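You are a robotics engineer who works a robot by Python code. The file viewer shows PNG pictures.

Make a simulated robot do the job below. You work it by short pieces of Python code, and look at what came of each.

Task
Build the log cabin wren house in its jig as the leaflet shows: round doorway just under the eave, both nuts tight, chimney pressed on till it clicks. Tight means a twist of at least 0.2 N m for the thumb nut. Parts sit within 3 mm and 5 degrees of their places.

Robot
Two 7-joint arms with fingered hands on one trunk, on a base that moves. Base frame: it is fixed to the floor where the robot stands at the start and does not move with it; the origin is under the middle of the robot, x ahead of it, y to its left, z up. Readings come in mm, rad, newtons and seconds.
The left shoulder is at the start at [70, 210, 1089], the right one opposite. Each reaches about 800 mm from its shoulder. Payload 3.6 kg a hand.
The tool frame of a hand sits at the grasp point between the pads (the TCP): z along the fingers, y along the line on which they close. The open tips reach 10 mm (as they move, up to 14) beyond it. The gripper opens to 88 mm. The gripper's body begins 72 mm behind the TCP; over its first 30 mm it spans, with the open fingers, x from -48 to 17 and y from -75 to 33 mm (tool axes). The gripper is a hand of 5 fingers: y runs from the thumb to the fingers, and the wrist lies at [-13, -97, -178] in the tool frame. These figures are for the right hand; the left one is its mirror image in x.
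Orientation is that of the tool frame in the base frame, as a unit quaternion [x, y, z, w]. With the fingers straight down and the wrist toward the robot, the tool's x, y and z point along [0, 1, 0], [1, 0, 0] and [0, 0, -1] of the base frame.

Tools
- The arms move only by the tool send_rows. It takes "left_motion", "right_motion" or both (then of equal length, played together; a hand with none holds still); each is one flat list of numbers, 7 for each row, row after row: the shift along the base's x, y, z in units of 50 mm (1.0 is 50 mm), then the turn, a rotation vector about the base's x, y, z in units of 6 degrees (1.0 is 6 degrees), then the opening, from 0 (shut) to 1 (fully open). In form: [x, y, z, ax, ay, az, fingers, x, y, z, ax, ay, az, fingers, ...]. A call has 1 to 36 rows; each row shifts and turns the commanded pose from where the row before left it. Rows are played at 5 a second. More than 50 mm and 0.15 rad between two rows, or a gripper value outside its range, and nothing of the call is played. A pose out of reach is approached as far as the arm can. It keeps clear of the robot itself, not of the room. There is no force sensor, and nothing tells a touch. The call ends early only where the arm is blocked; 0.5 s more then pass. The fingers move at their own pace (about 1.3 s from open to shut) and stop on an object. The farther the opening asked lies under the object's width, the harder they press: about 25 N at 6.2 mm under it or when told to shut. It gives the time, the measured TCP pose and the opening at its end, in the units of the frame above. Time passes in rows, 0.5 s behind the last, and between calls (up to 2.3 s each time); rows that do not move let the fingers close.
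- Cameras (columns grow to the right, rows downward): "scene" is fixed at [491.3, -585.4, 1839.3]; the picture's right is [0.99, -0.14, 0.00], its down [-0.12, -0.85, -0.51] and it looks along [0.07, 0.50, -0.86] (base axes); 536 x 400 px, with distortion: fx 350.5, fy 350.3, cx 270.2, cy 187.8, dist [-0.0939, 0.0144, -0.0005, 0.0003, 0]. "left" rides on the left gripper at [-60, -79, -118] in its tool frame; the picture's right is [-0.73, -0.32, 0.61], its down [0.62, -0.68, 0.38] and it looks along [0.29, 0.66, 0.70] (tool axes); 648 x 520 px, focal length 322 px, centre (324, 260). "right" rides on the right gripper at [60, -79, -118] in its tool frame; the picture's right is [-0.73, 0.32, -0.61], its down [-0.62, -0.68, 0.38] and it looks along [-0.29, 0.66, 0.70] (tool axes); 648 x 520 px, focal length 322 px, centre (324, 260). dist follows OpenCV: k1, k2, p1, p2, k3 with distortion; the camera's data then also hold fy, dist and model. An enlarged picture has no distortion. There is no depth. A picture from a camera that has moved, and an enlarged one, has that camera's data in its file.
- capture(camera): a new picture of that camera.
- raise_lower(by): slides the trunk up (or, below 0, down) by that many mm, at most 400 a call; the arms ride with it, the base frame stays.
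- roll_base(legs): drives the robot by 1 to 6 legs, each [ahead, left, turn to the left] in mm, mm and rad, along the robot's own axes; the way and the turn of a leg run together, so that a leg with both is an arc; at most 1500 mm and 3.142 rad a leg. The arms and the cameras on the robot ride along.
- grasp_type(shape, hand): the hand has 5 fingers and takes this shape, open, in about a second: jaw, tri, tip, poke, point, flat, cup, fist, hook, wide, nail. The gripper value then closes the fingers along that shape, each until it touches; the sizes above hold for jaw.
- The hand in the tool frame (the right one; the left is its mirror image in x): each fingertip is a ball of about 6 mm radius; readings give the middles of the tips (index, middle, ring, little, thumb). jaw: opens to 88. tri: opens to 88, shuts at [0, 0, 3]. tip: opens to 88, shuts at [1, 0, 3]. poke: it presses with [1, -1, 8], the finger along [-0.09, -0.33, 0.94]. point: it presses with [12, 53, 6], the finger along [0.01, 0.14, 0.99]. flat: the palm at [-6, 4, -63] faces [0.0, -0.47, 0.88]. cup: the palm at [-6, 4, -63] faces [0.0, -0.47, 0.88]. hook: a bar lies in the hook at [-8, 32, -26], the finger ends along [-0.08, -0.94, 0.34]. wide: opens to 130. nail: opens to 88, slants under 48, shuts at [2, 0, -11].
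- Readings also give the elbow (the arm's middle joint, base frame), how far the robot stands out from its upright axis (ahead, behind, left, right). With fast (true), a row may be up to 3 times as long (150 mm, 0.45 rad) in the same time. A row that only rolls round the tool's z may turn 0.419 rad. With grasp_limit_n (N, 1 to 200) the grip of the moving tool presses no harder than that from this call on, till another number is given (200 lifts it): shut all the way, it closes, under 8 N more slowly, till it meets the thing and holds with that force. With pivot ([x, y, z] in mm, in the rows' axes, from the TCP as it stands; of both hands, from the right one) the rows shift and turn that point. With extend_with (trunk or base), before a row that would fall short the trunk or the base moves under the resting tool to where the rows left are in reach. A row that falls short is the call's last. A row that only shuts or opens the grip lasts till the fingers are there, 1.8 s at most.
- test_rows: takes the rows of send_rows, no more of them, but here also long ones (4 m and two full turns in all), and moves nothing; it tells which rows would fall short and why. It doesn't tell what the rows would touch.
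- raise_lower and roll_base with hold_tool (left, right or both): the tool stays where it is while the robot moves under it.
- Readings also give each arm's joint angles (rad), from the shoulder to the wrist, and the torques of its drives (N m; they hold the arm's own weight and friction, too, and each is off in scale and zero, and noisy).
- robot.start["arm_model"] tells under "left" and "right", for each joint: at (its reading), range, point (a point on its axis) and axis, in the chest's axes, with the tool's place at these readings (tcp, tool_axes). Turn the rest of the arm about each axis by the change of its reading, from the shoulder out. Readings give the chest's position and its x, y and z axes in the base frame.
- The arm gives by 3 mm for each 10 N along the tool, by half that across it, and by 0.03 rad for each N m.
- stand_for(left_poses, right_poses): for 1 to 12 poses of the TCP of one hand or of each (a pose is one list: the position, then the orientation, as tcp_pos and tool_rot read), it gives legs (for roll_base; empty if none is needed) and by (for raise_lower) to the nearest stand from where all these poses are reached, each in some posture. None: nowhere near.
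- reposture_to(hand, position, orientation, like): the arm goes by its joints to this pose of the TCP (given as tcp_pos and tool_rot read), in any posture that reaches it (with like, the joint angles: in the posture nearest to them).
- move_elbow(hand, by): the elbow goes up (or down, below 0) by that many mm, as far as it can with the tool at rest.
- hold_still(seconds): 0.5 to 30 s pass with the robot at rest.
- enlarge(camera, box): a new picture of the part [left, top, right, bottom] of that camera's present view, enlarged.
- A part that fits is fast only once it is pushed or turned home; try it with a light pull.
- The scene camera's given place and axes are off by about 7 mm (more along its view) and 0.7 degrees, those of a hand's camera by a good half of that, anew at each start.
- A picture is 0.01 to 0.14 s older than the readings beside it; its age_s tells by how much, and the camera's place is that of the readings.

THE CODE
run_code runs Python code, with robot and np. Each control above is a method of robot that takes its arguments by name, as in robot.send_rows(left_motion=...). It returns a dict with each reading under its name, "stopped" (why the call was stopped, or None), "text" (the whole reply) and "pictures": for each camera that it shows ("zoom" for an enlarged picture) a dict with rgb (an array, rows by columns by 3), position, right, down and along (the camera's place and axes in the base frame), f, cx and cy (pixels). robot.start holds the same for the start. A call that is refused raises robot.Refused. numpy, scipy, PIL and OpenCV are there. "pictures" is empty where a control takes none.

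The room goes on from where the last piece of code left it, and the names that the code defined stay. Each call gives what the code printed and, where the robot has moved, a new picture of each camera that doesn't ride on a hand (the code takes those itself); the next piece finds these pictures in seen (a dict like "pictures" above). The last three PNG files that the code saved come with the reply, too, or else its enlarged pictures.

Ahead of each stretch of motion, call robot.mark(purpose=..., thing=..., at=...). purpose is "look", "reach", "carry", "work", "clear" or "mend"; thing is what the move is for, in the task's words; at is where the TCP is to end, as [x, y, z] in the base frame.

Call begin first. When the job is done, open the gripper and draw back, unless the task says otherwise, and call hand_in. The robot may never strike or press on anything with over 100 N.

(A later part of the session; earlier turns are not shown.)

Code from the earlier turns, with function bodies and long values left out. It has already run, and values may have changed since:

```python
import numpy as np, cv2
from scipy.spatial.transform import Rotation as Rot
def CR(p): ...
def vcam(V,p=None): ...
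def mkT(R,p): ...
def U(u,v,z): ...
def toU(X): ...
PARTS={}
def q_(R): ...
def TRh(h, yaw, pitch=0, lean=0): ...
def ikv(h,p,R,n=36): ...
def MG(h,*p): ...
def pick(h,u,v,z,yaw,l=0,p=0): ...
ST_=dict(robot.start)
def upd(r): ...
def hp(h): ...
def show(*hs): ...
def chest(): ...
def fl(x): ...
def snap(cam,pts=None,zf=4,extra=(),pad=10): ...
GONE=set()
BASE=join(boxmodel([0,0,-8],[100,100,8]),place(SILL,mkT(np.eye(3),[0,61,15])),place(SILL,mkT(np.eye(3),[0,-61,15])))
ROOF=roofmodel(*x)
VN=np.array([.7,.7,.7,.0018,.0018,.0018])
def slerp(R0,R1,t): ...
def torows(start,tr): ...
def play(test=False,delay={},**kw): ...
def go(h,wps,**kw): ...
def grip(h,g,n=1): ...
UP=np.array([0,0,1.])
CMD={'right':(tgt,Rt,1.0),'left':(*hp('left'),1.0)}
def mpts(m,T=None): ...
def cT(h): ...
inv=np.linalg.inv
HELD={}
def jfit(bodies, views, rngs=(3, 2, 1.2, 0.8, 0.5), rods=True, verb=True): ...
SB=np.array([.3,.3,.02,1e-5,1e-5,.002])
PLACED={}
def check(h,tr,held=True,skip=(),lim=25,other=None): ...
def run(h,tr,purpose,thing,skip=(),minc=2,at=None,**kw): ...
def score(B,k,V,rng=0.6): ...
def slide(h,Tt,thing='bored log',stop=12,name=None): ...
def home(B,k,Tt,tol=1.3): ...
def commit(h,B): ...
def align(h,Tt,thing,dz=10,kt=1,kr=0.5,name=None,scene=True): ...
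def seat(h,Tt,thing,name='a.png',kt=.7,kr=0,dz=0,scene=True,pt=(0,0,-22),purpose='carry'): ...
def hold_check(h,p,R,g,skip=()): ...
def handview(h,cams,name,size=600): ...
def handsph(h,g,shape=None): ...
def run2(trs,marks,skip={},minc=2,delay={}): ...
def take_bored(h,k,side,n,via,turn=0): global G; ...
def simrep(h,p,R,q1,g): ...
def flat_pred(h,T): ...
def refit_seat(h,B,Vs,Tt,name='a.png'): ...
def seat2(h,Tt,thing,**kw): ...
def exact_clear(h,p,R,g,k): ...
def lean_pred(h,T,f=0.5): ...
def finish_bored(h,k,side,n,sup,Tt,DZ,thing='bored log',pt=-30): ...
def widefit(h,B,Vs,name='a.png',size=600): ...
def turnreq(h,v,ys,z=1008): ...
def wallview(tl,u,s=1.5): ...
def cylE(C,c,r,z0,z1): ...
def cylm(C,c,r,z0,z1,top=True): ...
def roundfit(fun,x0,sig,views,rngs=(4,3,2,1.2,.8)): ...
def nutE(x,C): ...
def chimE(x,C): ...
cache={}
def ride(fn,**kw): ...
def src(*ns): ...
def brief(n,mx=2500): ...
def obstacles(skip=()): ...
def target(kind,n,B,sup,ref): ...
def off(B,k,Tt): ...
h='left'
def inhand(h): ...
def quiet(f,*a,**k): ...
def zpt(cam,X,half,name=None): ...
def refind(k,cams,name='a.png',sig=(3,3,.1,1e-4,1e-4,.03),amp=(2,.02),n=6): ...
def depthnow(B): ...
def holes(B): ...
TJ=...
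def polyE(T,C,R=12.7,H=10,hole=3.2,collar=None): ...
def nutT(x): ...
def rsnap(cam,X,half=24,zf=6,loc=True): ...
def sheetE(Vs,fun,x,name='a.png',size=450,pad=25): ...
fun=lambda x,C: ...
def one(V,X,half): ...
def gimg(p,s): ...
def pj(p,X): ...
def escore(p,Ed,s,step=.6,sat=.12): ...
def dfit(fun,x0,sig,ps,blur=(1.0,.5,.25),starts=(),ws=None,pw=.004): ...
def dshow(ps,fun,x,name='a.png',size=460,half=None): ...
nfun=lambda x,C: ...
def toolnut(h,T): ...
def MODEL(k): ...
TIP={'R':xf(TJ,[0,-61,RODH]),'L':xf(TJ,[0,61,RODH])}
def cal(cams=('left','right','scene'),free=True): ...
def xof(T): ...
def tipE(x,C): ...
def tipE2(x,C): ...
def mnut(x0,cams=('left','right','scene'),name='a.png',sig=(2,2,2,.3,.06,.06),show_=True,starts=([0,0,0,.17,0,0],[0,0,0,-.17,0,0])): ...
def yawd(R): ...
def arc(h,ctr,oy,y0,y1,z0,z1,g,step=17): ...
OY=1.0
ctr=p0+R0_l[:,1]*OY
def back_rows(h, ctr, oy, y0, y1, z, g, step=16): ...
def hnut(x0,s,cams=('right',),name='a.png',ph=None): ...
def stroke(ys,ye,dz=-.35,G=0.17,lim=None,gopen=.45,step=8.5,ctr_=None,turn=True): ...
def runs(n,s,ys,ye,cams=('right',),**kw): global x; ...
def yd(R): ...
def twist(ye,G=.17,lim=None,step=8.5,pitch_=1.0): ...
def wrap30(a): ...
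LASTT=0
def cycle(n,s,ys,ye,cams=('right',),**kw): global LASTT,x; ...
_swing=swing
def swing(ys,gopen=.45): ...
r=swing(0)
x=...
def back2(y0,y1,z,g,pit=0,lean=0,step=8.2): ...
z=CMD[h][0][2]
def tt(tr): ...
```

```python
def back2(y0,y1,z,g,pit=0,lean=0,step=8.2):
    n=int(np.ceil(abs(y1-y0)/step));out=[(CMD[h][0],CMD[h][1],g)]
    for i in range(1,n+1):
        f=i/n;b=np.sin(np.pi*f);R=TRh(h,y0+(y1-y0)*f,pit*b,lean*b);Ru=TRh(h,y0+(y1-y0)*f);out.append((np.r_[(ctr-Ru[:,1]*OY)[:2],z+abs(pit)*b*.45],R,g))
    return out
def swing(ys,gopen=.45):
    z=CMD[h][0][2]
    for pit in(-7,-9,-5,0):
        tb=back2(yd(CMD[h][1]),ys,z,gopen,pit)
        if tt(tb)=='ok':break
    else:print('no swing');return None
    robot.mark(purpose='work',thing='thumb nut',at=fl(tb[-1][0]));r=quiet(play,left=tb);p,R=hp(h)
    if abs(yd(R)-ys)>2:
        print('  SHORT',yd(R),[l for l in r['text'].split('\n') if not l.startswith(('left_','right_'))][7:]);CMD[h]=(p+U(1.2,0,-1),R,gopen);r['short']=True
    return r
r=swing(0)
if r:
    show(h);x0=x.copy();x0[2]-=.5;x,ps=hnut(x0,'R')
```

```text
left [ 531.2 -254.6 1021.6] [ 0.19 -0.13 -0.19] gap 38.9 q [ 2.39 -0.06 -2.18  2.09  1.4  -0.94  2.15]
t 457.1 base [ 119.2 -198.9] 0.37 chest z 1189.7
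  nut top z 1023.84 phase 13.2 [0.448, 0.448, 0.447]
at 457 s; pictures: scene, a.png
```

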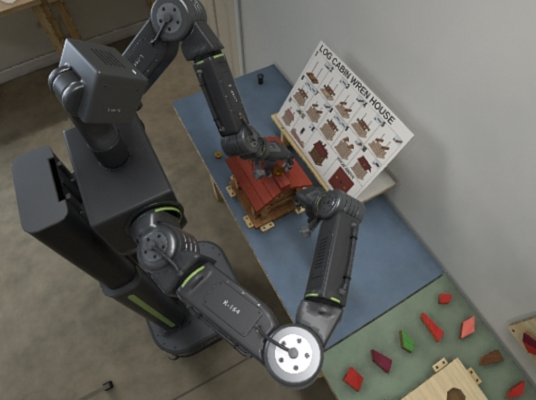

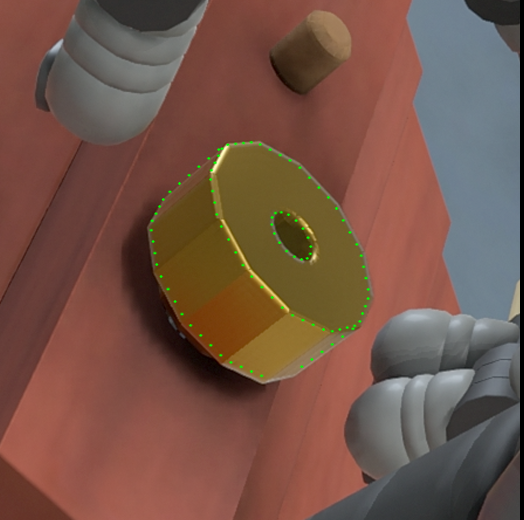

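```python
def cycle(n,s,ys,ye,cams=('right',),**kw):
    global x
    for i in range(n):
        r=twist(ye,pitch_=1.3,**kw)
        if not r or r['stopped'] or abs(yd(hp(h)[1])-ye)>3:return False
        t=r['turn'];r=swing(ys)
        if not r:return False
        x0=x.copy();x0[3]=wrap30(x0[3]+np.radians(t+3));x0[2]+=t/360*1.1;zp=x[2]
        x,ps=hnut(x0,s,cams);dp_=np.degrees(wrap30(x[3]-x0[3]));print('   phase off %.1f; dz %.2f'%(dp_,x[2]-zp))
        if r.get('short') or abs(dp_)>5 or x[2]<1022.5:return False
    return True
print(cycle(3,'R',0,-150));show(h)
```

```text
twist -150 err [-1.7 -0.2  2.6] yaw -150.2 gap 22.7 None [[-7.8, 14.7, 3.5], [6.6, 16.0, 1.9]] [-0.2, -15.2, 1.8] q [ 2.39 -1.38 -1.51] tq [1.32, -0.63, 0.31]
  nut top z 1023.39 phase -20.0 [0.454, 0.454, 0.45]
   phase off -6.1; dz -0.45
False
left [ 531.  -255.  1021.6] [ 0.03 -0.1  -0.35] gap 40.2 q [ 2.36 -0.02 -2.15  2.1   1.38 -1.    2.14]
t 467.7 base [ 119.2 -198.9] 0.37 chest z 1188.7
at 468 s; pictures: scene, a.png
```

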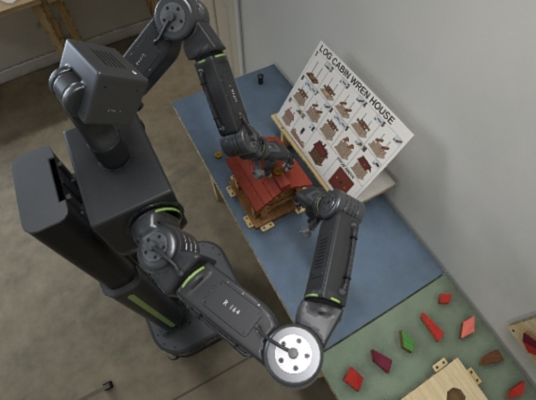

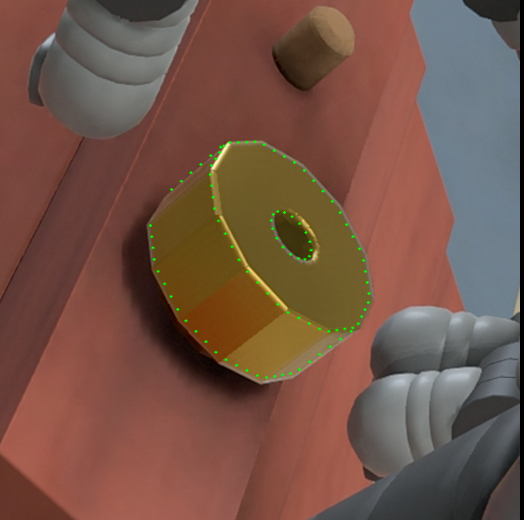

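```python
def cycle(n,s,ys,ye,cams=('right',),zend=1022.6,**kw):
    global x
    for i in range(n):
        r=twist(ye,pitch_=1.2,**kw)
        if not r or r['stopped'] or abs(yd(hp(h)[1])-ye)>3:return False
        t=r['turn'];r=swing(ys)
        if not r:return False
        x0=x.copy();x0[3]=wrap30(x0[3]+np.radians(t));x0[2]+=t/360;zp=x[2]
        x,ps=hnut(x0,s,cams);dp_=np.degrees(wrap30(x[3]-x0[3]));print('   phase off %.1f; dz %.2f'%(dp_,x[2]-zp))
        if r.get('short') or abs(dp_)>9 or x[2]<zend or x[2]-zp>-.12:return False
    return True
print(cycle(2,'R',0,-150));show(h)
```

```text
twist -150 err [-1.4  1.3  2.2] yaw -150.3 gap 20.4 None [[-7.9, 15.0, 2.2], [8.2, 15.2, 3.8]] [-0.1, -16.4, 2.3] q [ 2.39 -1.38 -1.51] tq [1.2, -0.47, 0.26]
  nut top z 1022.95 phase 15.5 [0.461, 0.461, 0.461]
   phase off 5.4; dz -0.43
  twist -150 err [-2.3  0.5  3. ] yaw -150.3 gap 20.7 None [[-7.5, 14.9, 2.7], [8.4, 15.4, 3.3]] [0.4, -16.0, 2.2] q [ 2.38 -1.37 -1.51] tq [1.07, -0.33, 0.26]
  nut top z 1022.60 phase -15.3 [0.464, 0.464, 0.457]
   phase off -0.8; dz -0.36
False
left [ 531.  -254.7 1021.1] [-0.32 -0.16 -0.03] gap 39.6 q [ 2.4  -0.06 -2.18  2.1   1.4  -0.94  2.15]
t 489.2 base [ 119.2 -198.9] 0.37 chest z 1187.8
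at 489 s; pictures: scene, a.png
```

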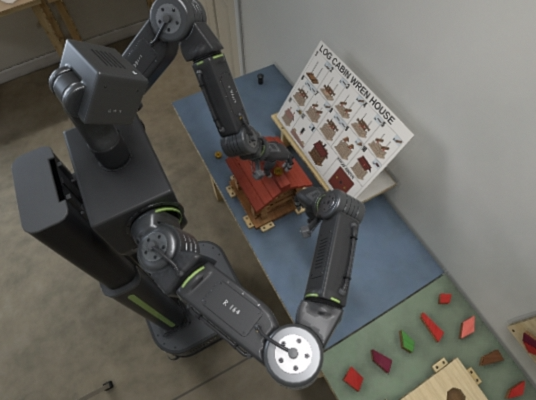

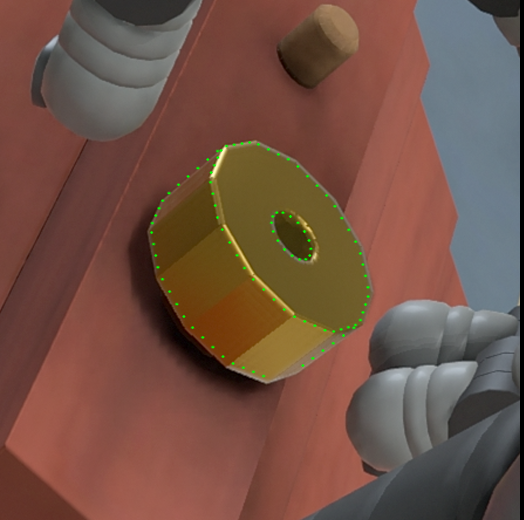

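```python
def seg(ye,G,lim=None,close=False,step=7.5,s='R',cams=('right',),pitch_=1.0):
    global x
    p0,R0_,_=CMD[h];ys=yd(R0_);ta=([(p0,R0_,G)] if close else [])+arc(h,ctr,OY,ys,ye,p0[2],p0[2]+(ye-ys)/360*pitch_,G,step)
    if tt(ta)!='ok':print('reach');return None
    robot.mark(purpose='work',thing='thumb nut',at=fl(ta[-1][0]));r=quiet(play,left=ta,**({'grasp_limit_n':lim} if lim else {}));p,R=hp(h);F=np.array(ST_['left_fingertips'])
    print('seg to',ye,'err',toU(p-CMD[h][0]).round(1),'yaw lag %.2f'%(yd(R)-ye),'gap',ST_['left_finger_gap'],r['stopped'],F[[0,1,4]].tolist(),'tq',ST_['left_joint torques'][4:])
    x0=x.copy();x0[3]=wrap30(x0[3]+np.radians(ye-ys));x0[2]+=(ye-ys)/360;zp=x[2];x,ps=hnut(x0,s,cams);d=np.degrees(wrap30(x[3]-x0[3]));print('   phase off %.1f dz %.2f'%(d,x[2]-zp));return d,F
o=seg(-45,.14,20,True)
for ye in(-95,-150):
    if not o or abs(o[0])>6 or abs(o[1][4,0])>2:break
    o=seg(ye,.14)
```

```text
seg to -45 err [-0.5  0.5  3. ] yaw lag -0.34 gap 19.3 None [[-8.5, 16.1, 3.0], [6.8, 16.2, 2.7], [-0.3, -15.1, 2.7]] tq [-0.01, 0.65, 0.23]
  nut top z 1022.49 phase 0.1 [0.376, 0.376, 0.376]
   phase off 0.4 dz -0.11
seg to -95 err [-0.   1.5  4.4] yaw lag -0.26 gap 19.5 None [[-8.5, 16.1, 3.0], [7.7, 16.0, 3.1], [-0.8, -15.2, 2.5]] tq [1.1, 0.08, 0.33]
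  nut top z 1021.72 phase 13.6 [0.248, 0.232, 0.232]
   phase off 3.5 dz -0.77
seg to -150 err [-1.7 -1.8  3.1] yaw lag -0.15 gap 19.6 None [[-8.5, 16.1, 3.0], [7.8, 15.3, 3.0], [-0.8, -15.2, 2.5]] tq [1.42, -0.66, 0.32]
  nut top z 1022.39 phase -17.9 [0.268, 0.265, 0.258]
   phase off -6.4 dz 0.67
at 497 s; pictures: scene, a.png
```

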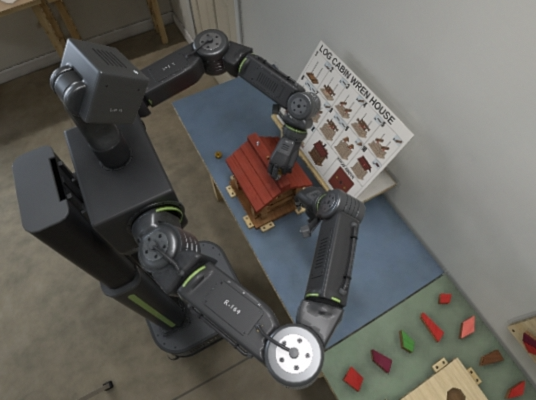

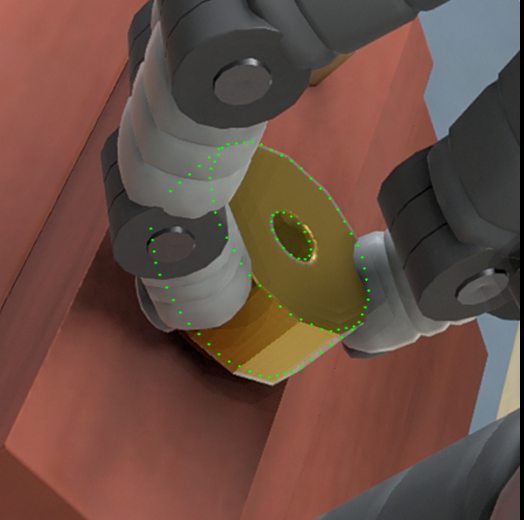

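```python
def relphase(ph0=None,name=None):
    V=snap('left');V['n']=np.zeros(6);p,R=hp(h);c0=p+R@[0,1,-2.3];ps=[one(V,c0-UP*4,24)];y_=np.radians(yd(R))
    xx,sc=dfit(nfun,np.r_[toU(c0),y_+(ph0 or 0),0,0],[1.5,1.5,2,.4,0,0],ps,starts=[[0,0,0,.17,0,0],[0,0,0,-.17,0,0]],blur=(1,.5,.25))
    if name:dshow(ps,nfun,xx,name,half=1.2,size=480)
    return wrap30(xx[3]-y_),toolnut(h,nutT(xx)),float(sc[0])
def seg(ye,G,lim=None,close=False,step=7.5,pitch_=1.0):
    p0,R0_,_=CMD[h];ys=yd(R0_);ta=([(p0,R0_,G)] if close else [])+arc(h,ctr,OY,ys,ye,p0[2],p0[2]+(ye-ys)/360*pitch_,G,step)
    if tt(ta)!='ok':print('reach');return None
    robot.mark(purpose='work',thing='thumb nut',at=fl(ta[-1][0]));r=quiet(play,left=ta,**({'grasp_limit_n':lim} if lim else {}));p,R=hp(h);F=np.array(ST_['left_fingertips'])
    ph,tn,sc=relphase(name='b.png')
    print('seg to',ye,'err',toU(p-CMD[h][0]).round(1),'yaw lag %.2f'%(yd(R)-ye),'gap',ST_['left_finger_gap'],r['stopped'],F[[0,1,4]].tolist(),'tq',ST_['left_joint torques'][4:],'| rel phase %.1f'%np.degrees(ph),tn,sc);return np.degrees(ph),F
print(relphase())
r=swing(0);x0=x.copy();x0[2]=1022.2;x,ps=hnut(x0,'R');show(h);print(toU(CMD[h][0]))
```

```text
(np.float64(-0.1802204303301611), array([-2.89, -0.66, -0.21]), 0.31)
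  nut top z 1022.13 phase -10.9 [0.472, 0.472, 0.472]
left [ 530.5 -256.5 1022.5] [-0.22 -0.29 -0.22] gap 40.1 q [ 2.31  0.   -2.11  2.1   1.35 -1.06  2.13]
t 502.2 base [ 119.2 -198.9] 0.37 chest z 1189.5
[ 533.32495368 -256.15553118 1018.10833333]
at 502 s; pictures: scene, a.png
```

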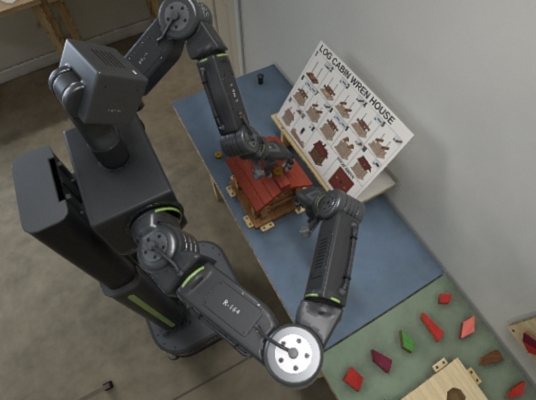

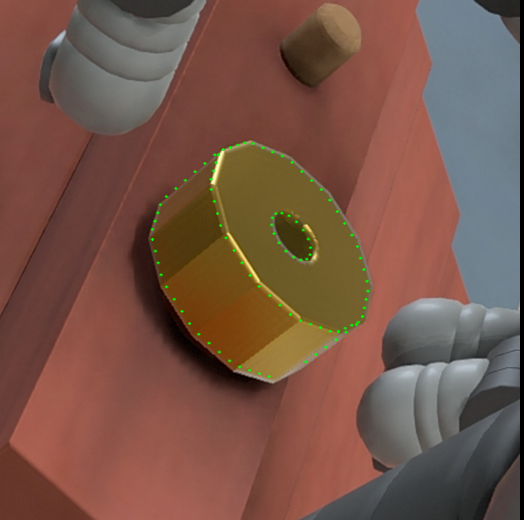

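```python
brief('fl');print(fl([0.000123456,1.23456789]))
V=snap('left');V['n']=np.zeros(6);p,R=hp(h);c0=U(*x[:3]);ps=[one(V,c0-UP*4,24)]
xx,sc=dfit(nfun,x,[2,2,2,.4,0,0],ps,starts=[[-1,0,0,.17,0,0],[0,1,1,-.17,0,0]],blur=(1.5,.7,.25));print(xx.round(2).tolist(),sc,toolnut(h,nutT(xx)));dshow(ps,nfun,xx,'a.png',half=1.3,size=520)
print(toU(ctr),toU(p))
```

```text
fl (x) : np ravel + NULL|self x () t =t float + NULL t () =t RET; =t 

[0.000123456, 1.23456789]
[531.33, -256.08, 1023.06, -0.18, 0.0, 0.0] [np.float64(0.54), np.float64(0.533), np.float64(0.533)] [ 0.38  0.8  -0.56]
[ 534.32495368 -256.15553118 1021.61499778] [ 530.53088653 -256.459175   1022.5       ]
at 502 s; pictures: a.png
```

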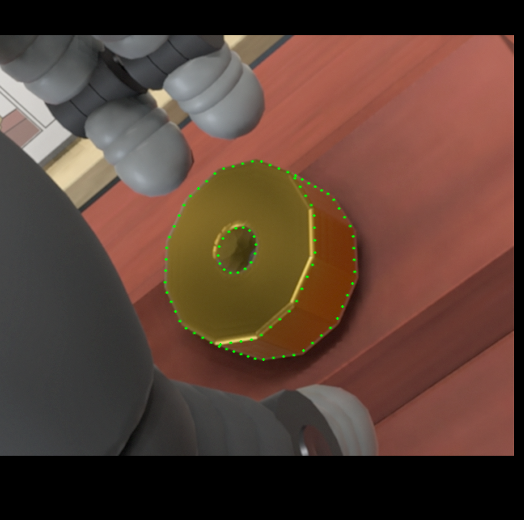

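```python
NT=np.array([.4,.9,-2.3]);PH=[0.]
def relphase(name=None,wide=False):
    V=snap('left');V['n']=np.zeros(6);p,R=hp(h);c0=p+R@NT;ps=[one(V,c0-UP*4,24)];y_=np.radians(yd(R))
    xx,sc=dfit(nfun,np.r_[toU(c0),y_+PH[0],0,0],[2,2,2,.4,0,0],ps,starts=[[0,0,1.5,.17,0,0],[0,0,-1,-.17,0,0],[1,-1,0,0,0,0]],blur=(1.5,.7,.25))
    if name:dshow(ps,nfun,xx,name,half=1.2,size=480)
    PH[0]=wrap30(xx[3]-y_);return PH[0],toolnut(h,nutT(xx)),float(sc[0])
PH[0]=wrap30(xx[3]-np.radians(yd(R)))
p0,R0_l,g0=CMD[h];robot.mark(purpose='work',thing='thumb nut',at=fl(p0-UP*2));quiet(play,left=[(p0-UP*2,R0_l,.35)])
print('start phase',np.degrees(PH[0]))
o=seg(-40,.14,20,True)
for ye in(-95,-150):
    ph_=o[0];o=seg(ye,.14)
    if not o or abs(np.degrees(wrap30(np.radians(o[0]-ph_))))>4:break
```

```text
start phase -10.258078280265755
seg to -40 err [-0.4  1.2  4. ] yaw lag -0.28 gap 17.3 None [[-6.7, 15.8, 2.9], [6.7, 13.8, 3.1], [-0.4, -15.6, 1.4]] tq [0.26, 0.6, 0.23] | rel phase 0.1 [ 0.89  4.56 -4.08] 0.214
seg to -95 err [-0.8  0.8  4.1] yaw lag -0.13 gap 17.0 None [[-6.7, 15.8, 2.9], [7.6, 14.6, 4.8], [0.0, -14.6, 1.5]] tq [0.75, -0.33, 0.29] | rel phase -9.9 [-3.04  1.43 -3.06] 0.407
at 508 s; pictures: scene, b.png
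```

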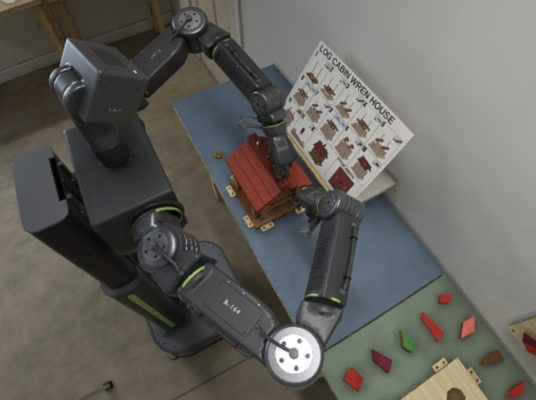

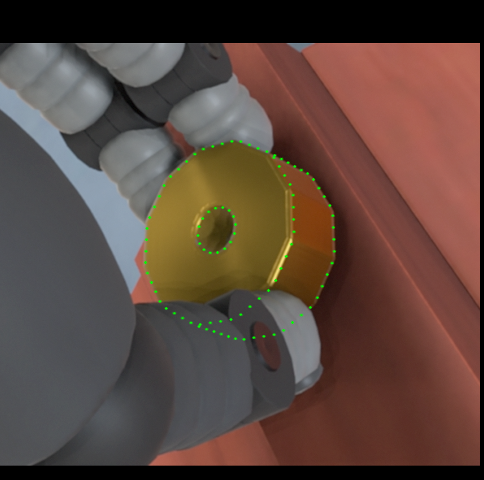

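```python
o=seg(-150,.14)
a=zpt('right',U(533,-256,1014),45,'a.png')
```

```text
seg to -150 err [-0.8 -0.5  4.9] yaw lag -0.41 gap 16.9 None [[-8.3, 15.0, 3.1], [7.9, 13.7, 3.2], [-0.7, -15.5, 2.4]] tq [0.72, -0.8, 0.3] | rel phase -10.9 [-2.76  1.38 -0.16] 0.348
at 510 s; pictures: scene, b.png, a.png
```

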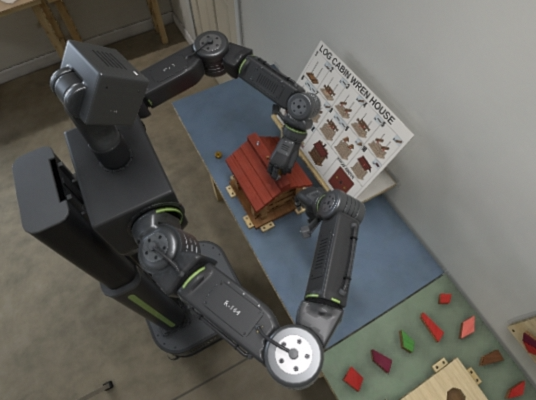

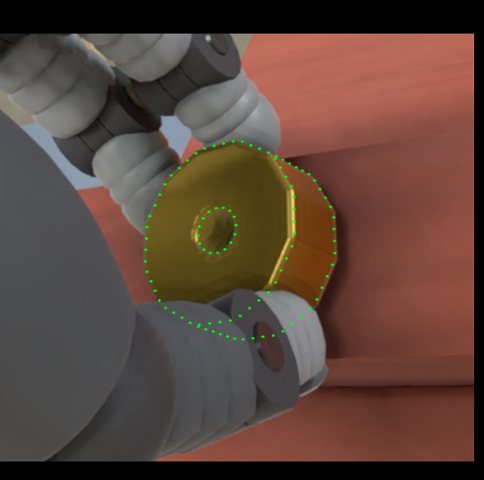

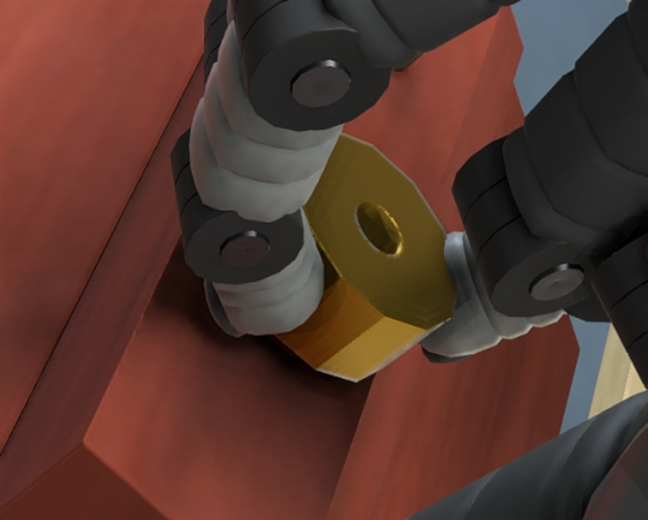

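```python
def openfit(name=None):
    V=snap('left');V['n']=np.zeros(6);p,R=hp(h);c0=p+R@NT;ps=[one(V,c0-UP*4,24)]
    xx,sc=dfit(nfun,np.r_[toU(c0),x[3],0,0],[2,2,2,.4,0,0],ps,starts=[[-1,0,0,.17,0,0],[0,1,1,-.17,0,0]],blur=(1.5,.7,.25));tn=toolnut(h,nutT(xx))
    PH[0]=wrap30(xx[3]-np.radians(yd(R)));print('  open: in tool',tn,'rel phase %.1f'%np.degrees(PH[0]),float(sc[0]));return tn
def tighten_stroke(s,ys,ends,G=.14,lim=20,cams=('right',)):
    global x
    r=swing(ys)
    if not r or r.get('short'):return None
    x0=x.copy();x0[2]-=.4;x,ps=hnut(x0,s,cams);tn=openfit();ph_=np.degrees(PH[0]);dz=-(tn[2]+2.3)
    if abs(dz)>.8:p0,R0_,g0=CMD[h];quiet(play,left=[(p0+UP*dz,R0_,.35)])
    for i,ye in enumerate(ends):
        o=seg(ye,G,lim if i==0 else None,i==0)
        if not o or abs(np.degrees(wrap30(np.radians(o[0]-ph_))))>5:return 'slip?'
    return 'free'
print(tighten_stroke('R',0,(-50,-100,-150)))
```

```text
nut top z 1021.69 phase -10.6 [0.479, 0.479, 0.479]
  open: in tool [ 0.58 -2.81 -1.31] rel phase -9.6 0.523
seg to -50 err [-2.   0.6  4.6] yaw lag -0.23 gap 16.7 None [[-6.9, 14.5, 3.8], [7.3, 15.3, 3.5], [-0.6, -15.5, 2.2]] tq [-0.05, 0.0, 0.18] | rel phase -7.8 [-0.05  0.63 -1.8 ] 0.405
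seg to -100 err [-1.4  1.4  3.7] yaw lag -0.33 gap 16.5 None [[-8.2, 14.8, 4.5], [6.3, 15.9, 2.6], [-0.2, -14.2, 1.8]] tq [0.41, -0.21, 0.14] | rel phase -7.9 [-0.8  -0.18 -4.33] 0.396
seg to -150 err [-0.2  1.4  4.3] yaw lag -0.05 gap 16.8 None [[-7.6, 15.4, 2.6], [7.6, 14.0, 3.1], [-2.6, -16.0, 2.0]] tq [0.41, -0.53, 0.14] | rel phase 6.3 [-0.67  2.58 -2.88] 0.333
slip?
at 524 s; pictures: scene, a.png, b.png
```

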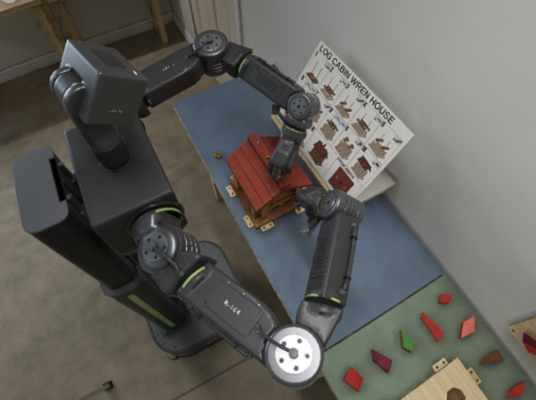

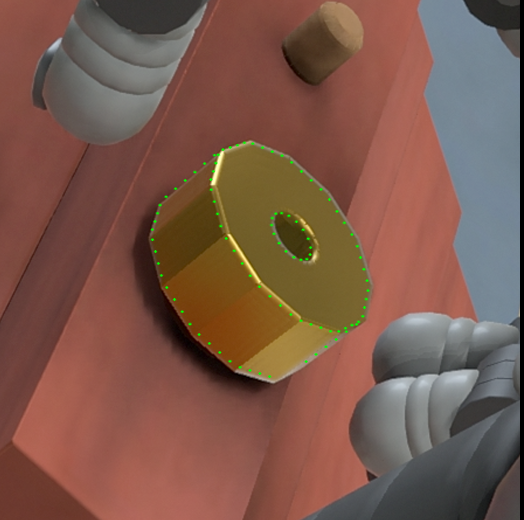

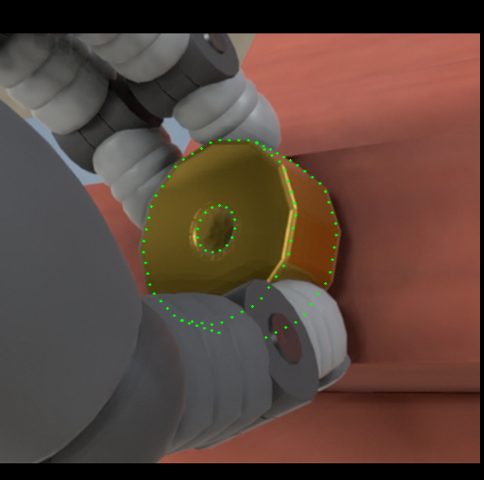

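```python
def camyaw():
    T=PLACED['roof'];V=snap('left',mpts(ROOF,T),1.8);V['n']=np.zeros(6);vn=VN.copy();VN[:]=[3,3,3,.02,.02,.02]
    Bx={'base':[BASE,TJ.copy(),SB*.01],'roof':[ROOF,T.copy(),np.array([.005,.005,.003,3e-5,3e-5,4e-5])]}
    quiet(jfit,Bx,[V],rngs=(3,2.5,2,1.2,.8,.5),rods=False,verb=False);VN[:]=vn;q=vcam(V)
    return q['position'].copy(),CR(q),round(score(Bx,'roof',V))
def absphase(s='R',cams=('right',)):
    global x
    x,ps=hnut(x,s,cams);return np.degrees(x[3])
def windup(g=.45):
    a=camyaw();t0=np.array(ST_['left_joint torques']);y0=yd(hp(h)[1])
    robot.mark(purpose='work',thing='thumb nut',at=fl(CMD[h][0]));quiet(play,left=grip(h,g));b=camyaw();t1=np.array(ST_['left_joint torques'])
    rv=Rot.from_matrix(a[1]@b[1].T).as_rotvec();print('  wind-up deg',np.degrees(toU(rv)).round(3),'-> %.2f N m'%(rv[2]/.03),'shift',toU(a[0]-b[0]).round(2),a[2],b[2],'dtq',(t0-t1).round(2),'reading %.2f'%(y0-yd(hp(h)[1])))
print(np.linalg.det(camyaw()[1]));windup();x[2]-=.35;absphase();openfit()
```

```text
1.0
  wind-up deg [-0.215  0.211  0.449] -> 0.26 N m shift [-0.07 -1.18 -0.53] 94 92 dtq [ 0.47  0.32 -0.45  0.41 -0.19 -0.55 -0.08] reading 0.22
  nut top z 1022.09 phase -22.9 [0.383, 0.383, 0.383]
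  open: in tool [-1.83  0.16 -2.69] rel phase 8.1 0.51
at 526 s; pictures: scene, a.png
```

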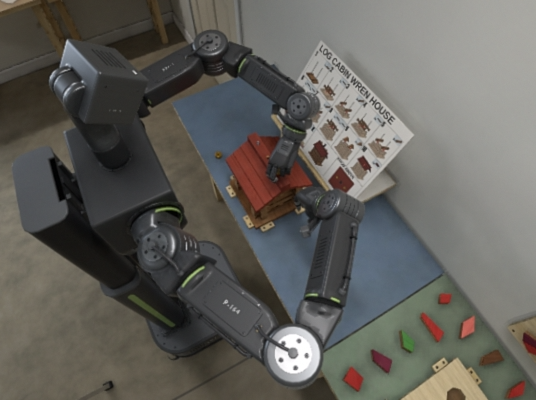

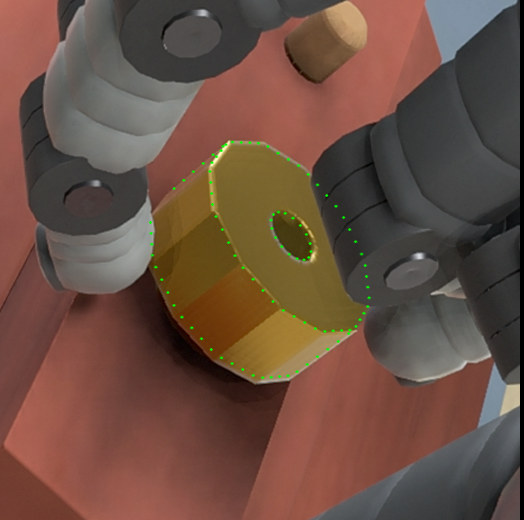

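```python
r=swing(-55);x[2]=1021.5;a0=absphase();tn=openfit();print(ST_['left_joint torques'][4:])
o=seg(-80,.1,30,True,step=5,pitch_=0);a1=absphase();print('nut advanced',np.degrees(wrap30(np.radians(a1-a0))))
```

```text
nut top z 1021.69 phase -21.9 [0.46, 0.46, 0.46]
  open: in tool [-1.79 -0.17 -1.78] rel phase 1.7 0.501
[-0.03, 0.18, 0.17]
seg to -80 err [-0.2  0.5  5. ] yaw lag 0.07 gap 13.7 None [[-7.0, 14.5, 3.9], [8.7, 13.1, 4.3], [-4.7, -14.8, 1.5]] tq [-0.09, 0.82, 0.19] | rel phase -7.1 [-0.8   0.49 -2.25] 0.346
  nut top z 1021.25 phase -3.4 [0.221, 0.221, 0.22]
nut advanced -11.521446666228497
at 533 s; pictures: scene, b.png, a.png
```

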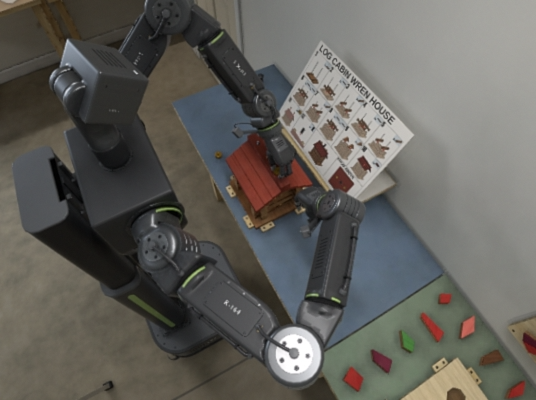

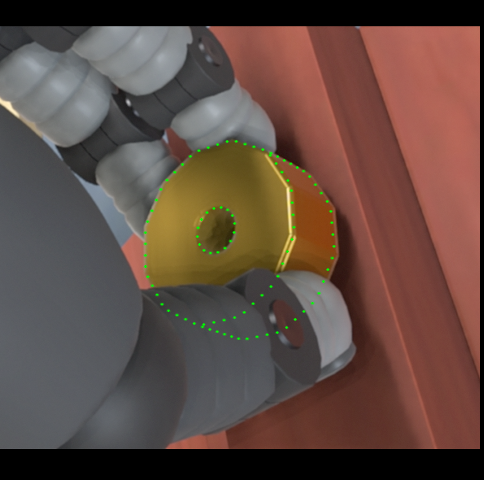

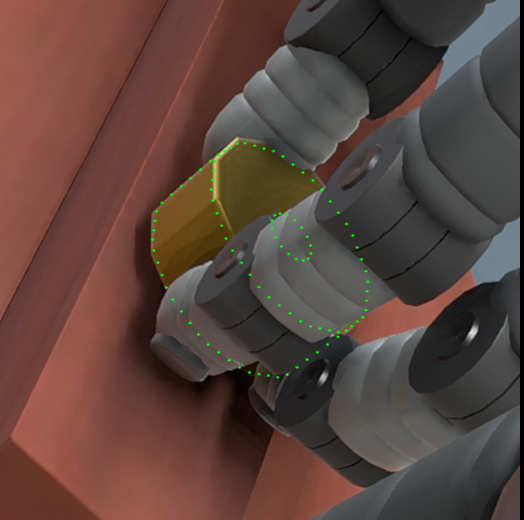

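```python
o=seg(-95,.1,step=5,pitch_=0)
windup();a2=absphase();openfit();print('nut advanced',np.degrees(wrap30(np.radians(a2-a0))),ST_['left_joint torques'][4:])
```

```text
seg to -95 err [-0.7  0.5  4.8] yaw lag 0.33 gap 13.8 None [[-8.6, 14.1, 4.1], [7.6, 13.7, 3.9], [-1.8, -16.1, 1.7]] tq [0.02, 0.7, 0.06] | rel phase -9.8 [-0.95 -0.54 -4.19] 0.378
  wind-up deg [0.141 0.246 0.916] -> 0.53 N m shift [ 0.05 -2.24 -0.08] 114 110 dtq [-0.65 -0.41 -0.5   1.05 -0.31  0.65 -0.15] reading 0.58
  nut top z 1021.58 phase -15.5 [0.153, 0.153, 0.152]
  open: in tool [-0.43 -0.61 -3.86] rel phase -8.4 0.542
nut advanced 6.357692802477703 [0.33, 0.05, 0.21]
at 536 s; pictures: scene, b.png, a.png
```

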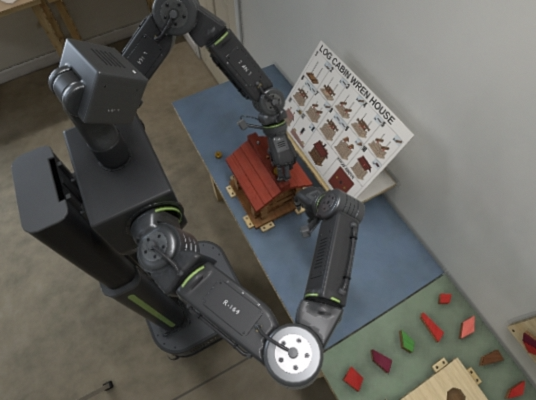

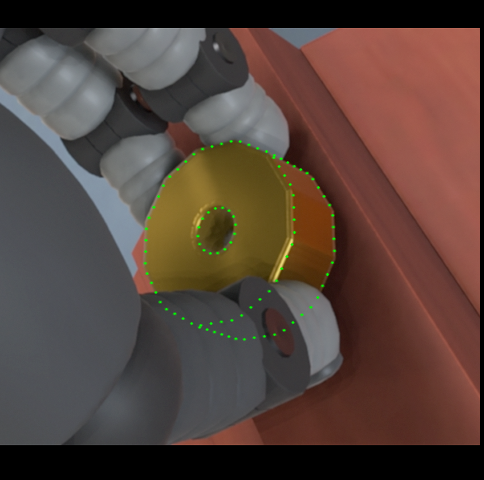

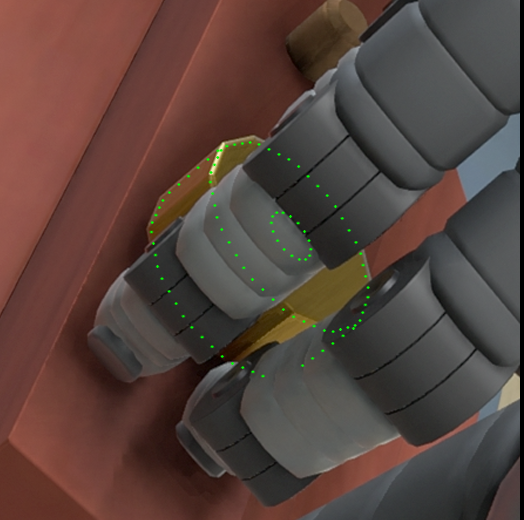

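```python
ph_=np.degrees(PH[0]);p0,R0_l,g0=CMD[h];quiet(play,left=[(p0+UP*.8,R0_l,.33)])
o=seg(-120,.1,30,True,step=5,pitch_=0)
windup();openfit('a.png');print('nut turned',25-(np.degrees(PH[0])-ph_)%30,'(mod 30)',ST_['left_joint torques'][4:])
Vs,Bx=cal(('right','scene'))
```

```text
seg to -120 err [-0.8  2.4  4.9] yaw lag 0.05 gap 15.2 None [[-6.0, 16.0, 3.4], [10.7, 13.1, 3.2], [-4.1, -13.9, 2.9]] tq [0.44, 0.09, 0.11] | rel phase 14.9 [-2.3   0.37 -3.02] 0.326
  wind-up deg [ 0.189 -0.139  0.497] -> 0.29 N m shift [-1.42 -0.25  0.23] 81 82 dtq [ 0.53  0.67  0.4  -0.64 -0.03  0.06 -0.11] reading 0.23
  open: in tool [-2.12  0.29 -1.72] rel phase -13.9 0.488
nut turned 0.4802233909534124 (mod 30) [0.47, 0.03, 0.22]
  roof [ -0.19  -0.26 189.41] yaw 89.58 tilt -0.08 roll -0.14 [150, 215] [[-0.5, -0.9, 0.7]]
at 541 s; pictures: scene, b.png
```

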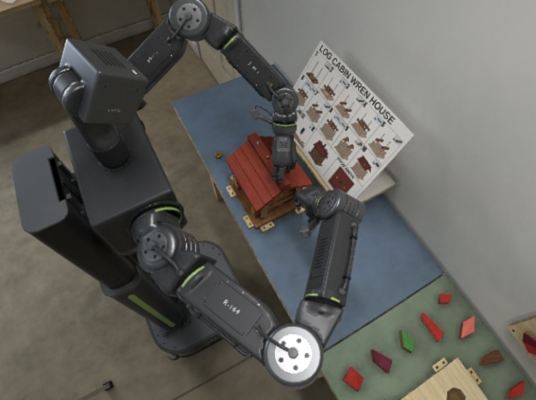

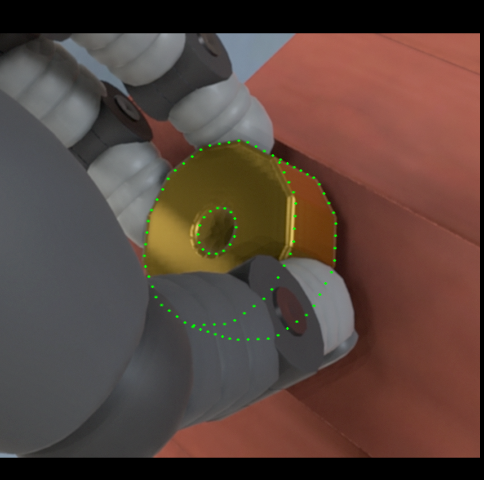

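```python
PLACED['roof']=Bx['roof'][1]
HELD.pop(h);NUTS={'R':U(533.2,-256.5,1021.6)};GONE.discard('n2');PARTS['n2']=mkT(np.eye(3),NUTS['R'])
p,R=hp(h);CMD[h]=(p-U(-1.2,.5,1.2),CMD[h][1],.45)
STS=np.array([[119,-199,100,.37],[119,-160,100,.37],[125,-140,100,.37],[110,-160,100,.37]],float);cache.clear()
for y_ in(40,25,10,-10,-30,-60,-90,-140,-155):print('%-8s'%y_,*['%7.2f'%m for m in MG('left',534,-134,1022,y_,0,0)])
for y_ in(-90,-60):print('n1',y_,pick('left',449,30,812,y_).round(2))
for y_ in(-20,-40,0,20):print('chim',y_,pick('left',765,296,828,y_).round(2))
k='n1';pn=PARTS[k][:3,3].copy();Rn=TRh(h,-85);p0,R0_l,_=CMD[h]
tr=go(h,[(p0+UP*36,R0_l,.45,16),(U(510,-70,1050),slerp(R0_l,Rn,.6),.45,42),(U(462,25,950),Rn,.45,42),(pn+UP*36,Rn,.45,22)],rnd=18)
r=run(h,tr,'reach','thumb nut',skip=['n2'],at=pn-UP*2)
if r:
    Vs=[rsnap('left',pn,zf=1),rsnap('scene',pn)];ps=[one(V,pn,28) for V in Vs]
    x,sc=dfit(nfun,np.r_[toU(pn)+[0,0,1],0,0,0],[2,2,2,.4,0,0],ps,starts=[[0,0,0,.17,0,0],[0,0,0,-.17,0,0]],blur=(1.5,.7,.25));print(x.round(2).tolist(),sc,toolnut(h,nutT(x)));dshow(ps,nfun,x,half=1.2)
```

```text
40          0.20    0.02    0.02    0.02
25          0.26    0.28    0.12    0.28
10          0.19    0.28    0.31    0.29
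-10         0.15    0.22    0.24    0.25
-30         0.16    0.22    0.23    0.25
-60         0.28    0.32    0.32    0.36
-90         0.48    0.51    0.51    0.55
-140        0.19    0.23    0.23    0.21
-155        0.10    0.10    0.09    0.09
n1 -90 [0.32 0.28 0.24 0.31]
n1 -60 [0.15 0.11 0.07 0.14]
chim -20 [-1.  -1.   0.6 -1. ]
chim -40 [-1. -1. -1. -1.]
chim 0 [-1.    0.72  0.73  0.62]
chim 20 [0.68 0.66 0.63 0.69]
left clear: hand-roof 4@0[0,-19,3], hand-rodR 15@0[-7,19,3], hand-rodL 24@5[0,-19,3]
17 rows: ['every row is in reach']
left 17 rows; err [-0.7  0.9  1. ] [ 0.15  0.21 -0.46] gap 39.9
{"left joints allow a turn about the tool's z of": [3.316, -0.349]}
left [448.7  30.9 851. ] [-85.46   0.16  -0.2 ] gap 39.9 q [ 1.55  1.38 -2.15  2.18 -1.33  0.63  2.12]
t 545.6 base [ 119.2 -198.9] 0.37 chest z 1190.0
[448.18, 29.39, 814.81, 0.02, 0.0, 0.0] [np.float64(0.744), np.float64(0.743), np.float64(0.738)] [-0.47  1.53 36.18]
at 546 s; pictures: scene, a.png
```

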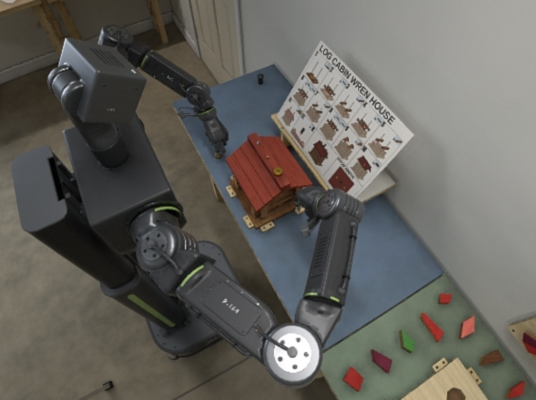

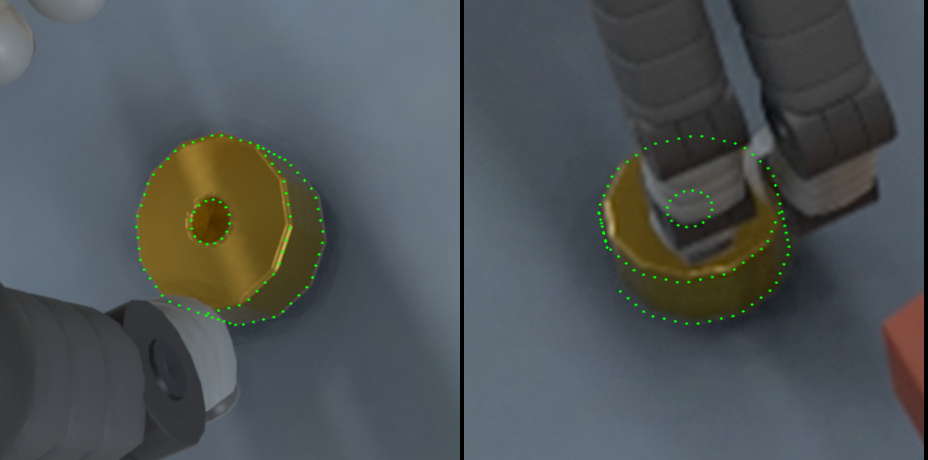

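```python
cn=U(*x[:3]);cn[2]=815.2;PARTS[k][:3,3]=cn
err=hp(h)[0]-CMD[h][0];pc=cn-UP*2.2-err*.8-Rn[:,1]*.7
r=run(h,go(h,[(pc,Rn,.42,11)],rnd=0),'reach','thumb nut',skip=[k],minc=-1)
tn=openfit();G=.17
if abs(tn[0])<3 and abs(tn[1]-.8)<3 and abs(tn[2]+2.3)<2.5:
    r=play(left=grip(h,G),grasp_limit_n=12);print(ST_['left_fingertips'])
    Vs=[rsnap('left',cn,zf=1)];ps=[one(V,cn,28) for V in Vs]
    x2,sc=dfit(nfun,x,[1.5,1.5,1.5,.3,.04,.04],ps,starts=[[0,0,0,.17,0,0],[0,0,0,-.17,0,0]]);print(x2.round(2).tolist(),sc,toolnut(h,nutT(x2)));dshow(ps,nfun,x2,half=1.2)
    HELD[h]=(k,inv(cT(h))@nutT(np.r_[x2[:4],0,0]));GONE.add(k)
    p0,R0_l,_=CMD[h];Rs=TRh(h,20);ph=TIP['L']+UP*(16+10)-Rs@HELD[h][1][:3,3]
    for via in([(U(470,25,950),-85),(U(520,-40,1055),-40)],[(U(500,20,930),-80),(U(560,-30,1055),-40)],[(U(490,10,930),-95),(U(520,-60,1055),-95),(U(545,-120,1062),-40)],[(U(520,40,900),-50),(U(570,0,1000),-10),(U(560,-70,1058),10)]):
        tr=go(h,[(p0+UP*40,R0_l,G,20)]+[(a,TRh(h,b),G,42) for a,b in via]+[(ph+UP*14,Rs,G,30),(ph,Rs,G,10)],rnd=20)
        print(len(tr),tt(tr[:36]));check(h,tr)
```

```text
left clear: hand-table 4@4[0,-19,3]
5 rows: ['every row is in reach']
left 5 rows; err [-0.9  0.3  2.5] [ 0.15  0.21 -0.46] gap 37.4
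{"left joints allow a turn about the tool's z of": [3.316, -0.175]}
left [447.7  29.6 814.7] [-85.46   0.16  -0.2 ] gap 37.4 q [ 1.45  1.31 -2.17  2.1  -1.33  0.53  2.07]
t 547.0 base [ 119.2 -198.9] 0.37 chest z 1190.0
  open: in tool [-0.04 -1.37 -1.52] rel phase -6.5 0.532
left 1 rows; err [-1.   0.4  2.2] [ 0.15  0.21 -0.46] gap 20.4
{"left joints allow a turn about the tool's z of": [3.316, -0.175]}
[[-6.5, 13.3, 3.2], [7.0, 16.1, 2.4], [21.1, -5.2, -50.1], [30.0, -7.2, -56.6], [-0.9, -16.0, 2.4]]
[449.05, 29.55, 814.75, -0.03, -0.01, 0.0] [np.float64(0.34), np.float64(0.339), np.float64(0.316)] [ 1.34  0.29 -0.35]
24 (row 9: joint 7 at its end (1 is at the 
left clear: part-table 3@0, hand-table 6@0[0,-19,3], part-rodL 9@23, hand-rodL 16@23[0,-19,3], part-roof 19@23, hand-roof 23@23[0,-19,3]
23 (row 9: joint 7 at its end (1 is at the 
left clear: part-table 3@0, hand-table 6@0[0,-19,3], part-rodL 9@22, hand-rodL 16@22[0,-19,3], part-roof 19@22, hand-roof 23@22[0,-19,3]
28 (row 14: joint 3, 7 at its end (1 is at 
left clear: part-table 3@0, hand-table 6@0[0,-19,3], part-rodL 9@27, hand-roof 14@7[7,39,-21], hand-rodL 16@27[0,-19,3], part-roof 19@27
19 (row 9: joint 6, 7 at its end (1 is at t
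left clear: part-table 3@0, hand-table 6@0[0,-19,3], part-rodL 9@18, hand-rodL 16@18[0,-19,3], part-roof 19@18, hand-roof 23@18[0,-19,3]
at 549 s; pictures: scene, a.png
```

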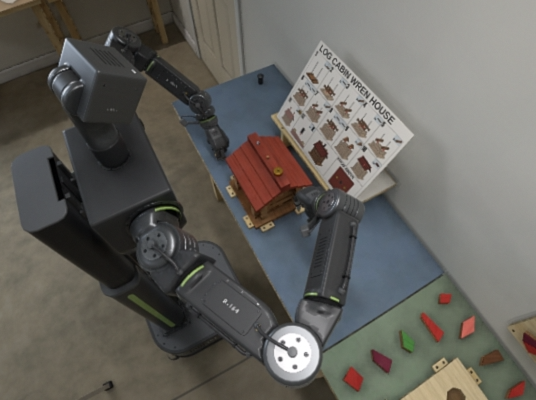

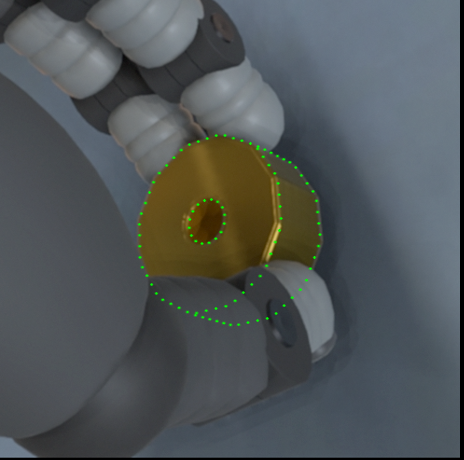

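```python
p0,R0_l,_=CMD[h]
r=run(h,go(h,[(p0+UP*40,R0_l,G,20),(U(490,60,960),TRh(h,-70),G,35)],rnd=15),'carry','thumb nut',minc=-2,at=TIP['L']+UP*8)
def goodq(h,p,R,want=(2.0,.6,-1.95,2.2,1.3,-1.0,1.5)):
    c_,Rc_=chest();mg,qq,el=ikv(h,(Rc_.T@(p-c_))[None],(Rc_.T@R)[None],72);ok=mg[0]>min(.15,mg.max()-.02);d=np.abs(qq[0][:,[0,2,5]]-np.array(want)[[0,2,5]]).sum(1)+np.where(ok,0,99);i=d.argmin();return qq[0,i],mg[0,i]
for pt_,yw in((U(545,-110,1075),20),(U(560,-60,1080),20),(U(560,-20,1060),10),(U(540,-134,1090),20)):
    q1,m_=goodq(h,pt_,TRh(h,yw));print(q1.round(2),round(m_,2));simrep(h,pt_,TRh(h,yw),q1,G)
```

```text
left clear: part-table 3@0, hand-table 6@0[0,-19,3]
8 rows: ['every row is in reach']
left 8 rows; err [-2.2 -0.2  1. ] [ 0.12  0.11 -0.14] gap 19.3
{"left joints allow a turn about the tool's z of": [1.745, -0.349]}
left [487.8  59.8 961. ] [-7.014e+01  1.500e-01 -7.000e-02] gap 19.3 q [ 1.72  1.54 -1.9   2.23 -1.28  0.89  2.44]
t 550.8 base [ 119.2 -198.9] 0.37 chest z 1190.0
[ 2.44  0.41 -2.2   2.28  1.46 -1.22  2.09] 0.19
[[500.0, 7.0, 995.0], [521.0, -78.0, 1066.0], [544.0, -136.0, 1126.0], [569.0, -175.0, 1159.0], [591.0, -194.0, 1159.0], [599.0, -192.0, 1133.0], [584.0, -163.0, 1097.0], [545.0, -110.0, 1075.0]]
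left clear: hand-roof 27@1[-7,19,3], part-roof 27@2, part-rodL 47@14, hand-rodL 49@14[0,-19,3]
[ 2.42  0.61 -2.23  2.3   1.38 -1.26  1.94] 0.15
[[500.0, 11.0, 994.0], [525.0, -65.0, 1063.0], [553.0, -114.0, 1122.0], [585.0, -141.0, 1156.0], [611.0, -150.0, 1158.0], [621.0, -139.0, 1134.0], [604.0, -108.0, 1101.0], [560.0, -60.0, 1080.0]]
left clear: hand-roof 30@2[-7,19,3], part-roof 32@2
[ 2.3   0.89 -2.18  2.37  1.2  -1.26  1.67] 0.14
[[499.0, 17.0, 991.0], [525.0, -50.0, 1055.0], [555.0, -89.0, 1111.0], [588.0, -104.0, 1144.0], [615.0, -103.0, 1147.0], [624.0, -87.0, 1124.0], [607.0, -59.0, 1088.0], [560.0, -20.0, 1060.0]]
left clear: hand-roof 34@2[-7,23,-3], part-roof 35@2
[ 2.47  0.34 -2.15  2.23  1.55 -1.23  2.09] 0.18
[[501.0, 6.0, 997.0], [525.0, -81.0, 1072.0], [548.0, -142.0, 1137.0], [573.0, -183.0, 1174.0], [594.0, -207.0, 1176.0], [600.0, -209.0, 1150.0], [583.0, -183.0, 1113.0], [540.0, -134.0, 1090.0]]
left clear: hand-roof 26@1[-7,19,3], part-roof 29@2, part-rodL 58@14, hand-GL 58@1[-7,19,3]
at 551 s; pictures: scene
```

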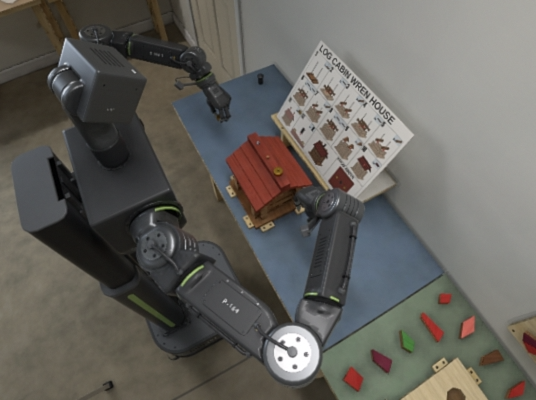

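```python
pt_=U(556,-70,1080);q1,m_=goodq(h,pt_,Rs);simrep(h,pt_,Rs,q1,G)
robot.mark(purpose='carry',thing='thumb nut',at=fl(TIP['L']+UP*8))
r=upd(robot.reposture_to(hand=h,position=fl(pt_),orientation=fl(q_(Rs)),like=fl(q1)));CMD[h]=(pt_,Rs,G);show(h);print(r['stopped'])
ph=TIP['L']+U(-.4,-.6,16+10)-Rs@HELD[h][1][:3,3]
r=run(h,go(h,[(ph+UP*14,Rs,G,25),(ph,Rs,G,10)],rnd=10),'carry','thumb nut',at=ph-UP*16)
x3,ps=mnut(xof(cT(h)@HELD[h][1]),sig=(2.5,2.5,2.5,.3,.08,.08))
```

```text
[[499.0, 10.0, 994.0], [521.0, -70.0, 1062.0], [545.0, -123.0, 1121.0], [574.0, -154.0, 1154.0], [598.0, -166.0, 1155.0], [609.0, -157.0, 1132.0], [596.0, -123.0, 1100.0], [556.0, -70.0, 1080.0]]
left clear: hand-roof 29@2[-7,19,3], part-roof 31@2
Traceback (most recent call last):
  File "code222", line 4, in <module>
    r=upd(robot.reposture_to(hand=h,position=fl(pt_),orientation=fl(q_(Rs)),like=fl(q1)));CMD[h]=(pt_,Rs,G);show(h);print(r['stopped'])
          ~~~~~~~~~~~~~~~~~~^^^^^^^^^^^^^^^^^^^^^^^^^^^^^^^^^^^^^^^^^^^^^^^^^^^^^^^^^^^^
Refused: it found no way there; nothing moved
at 551 s; pictures: scene
```

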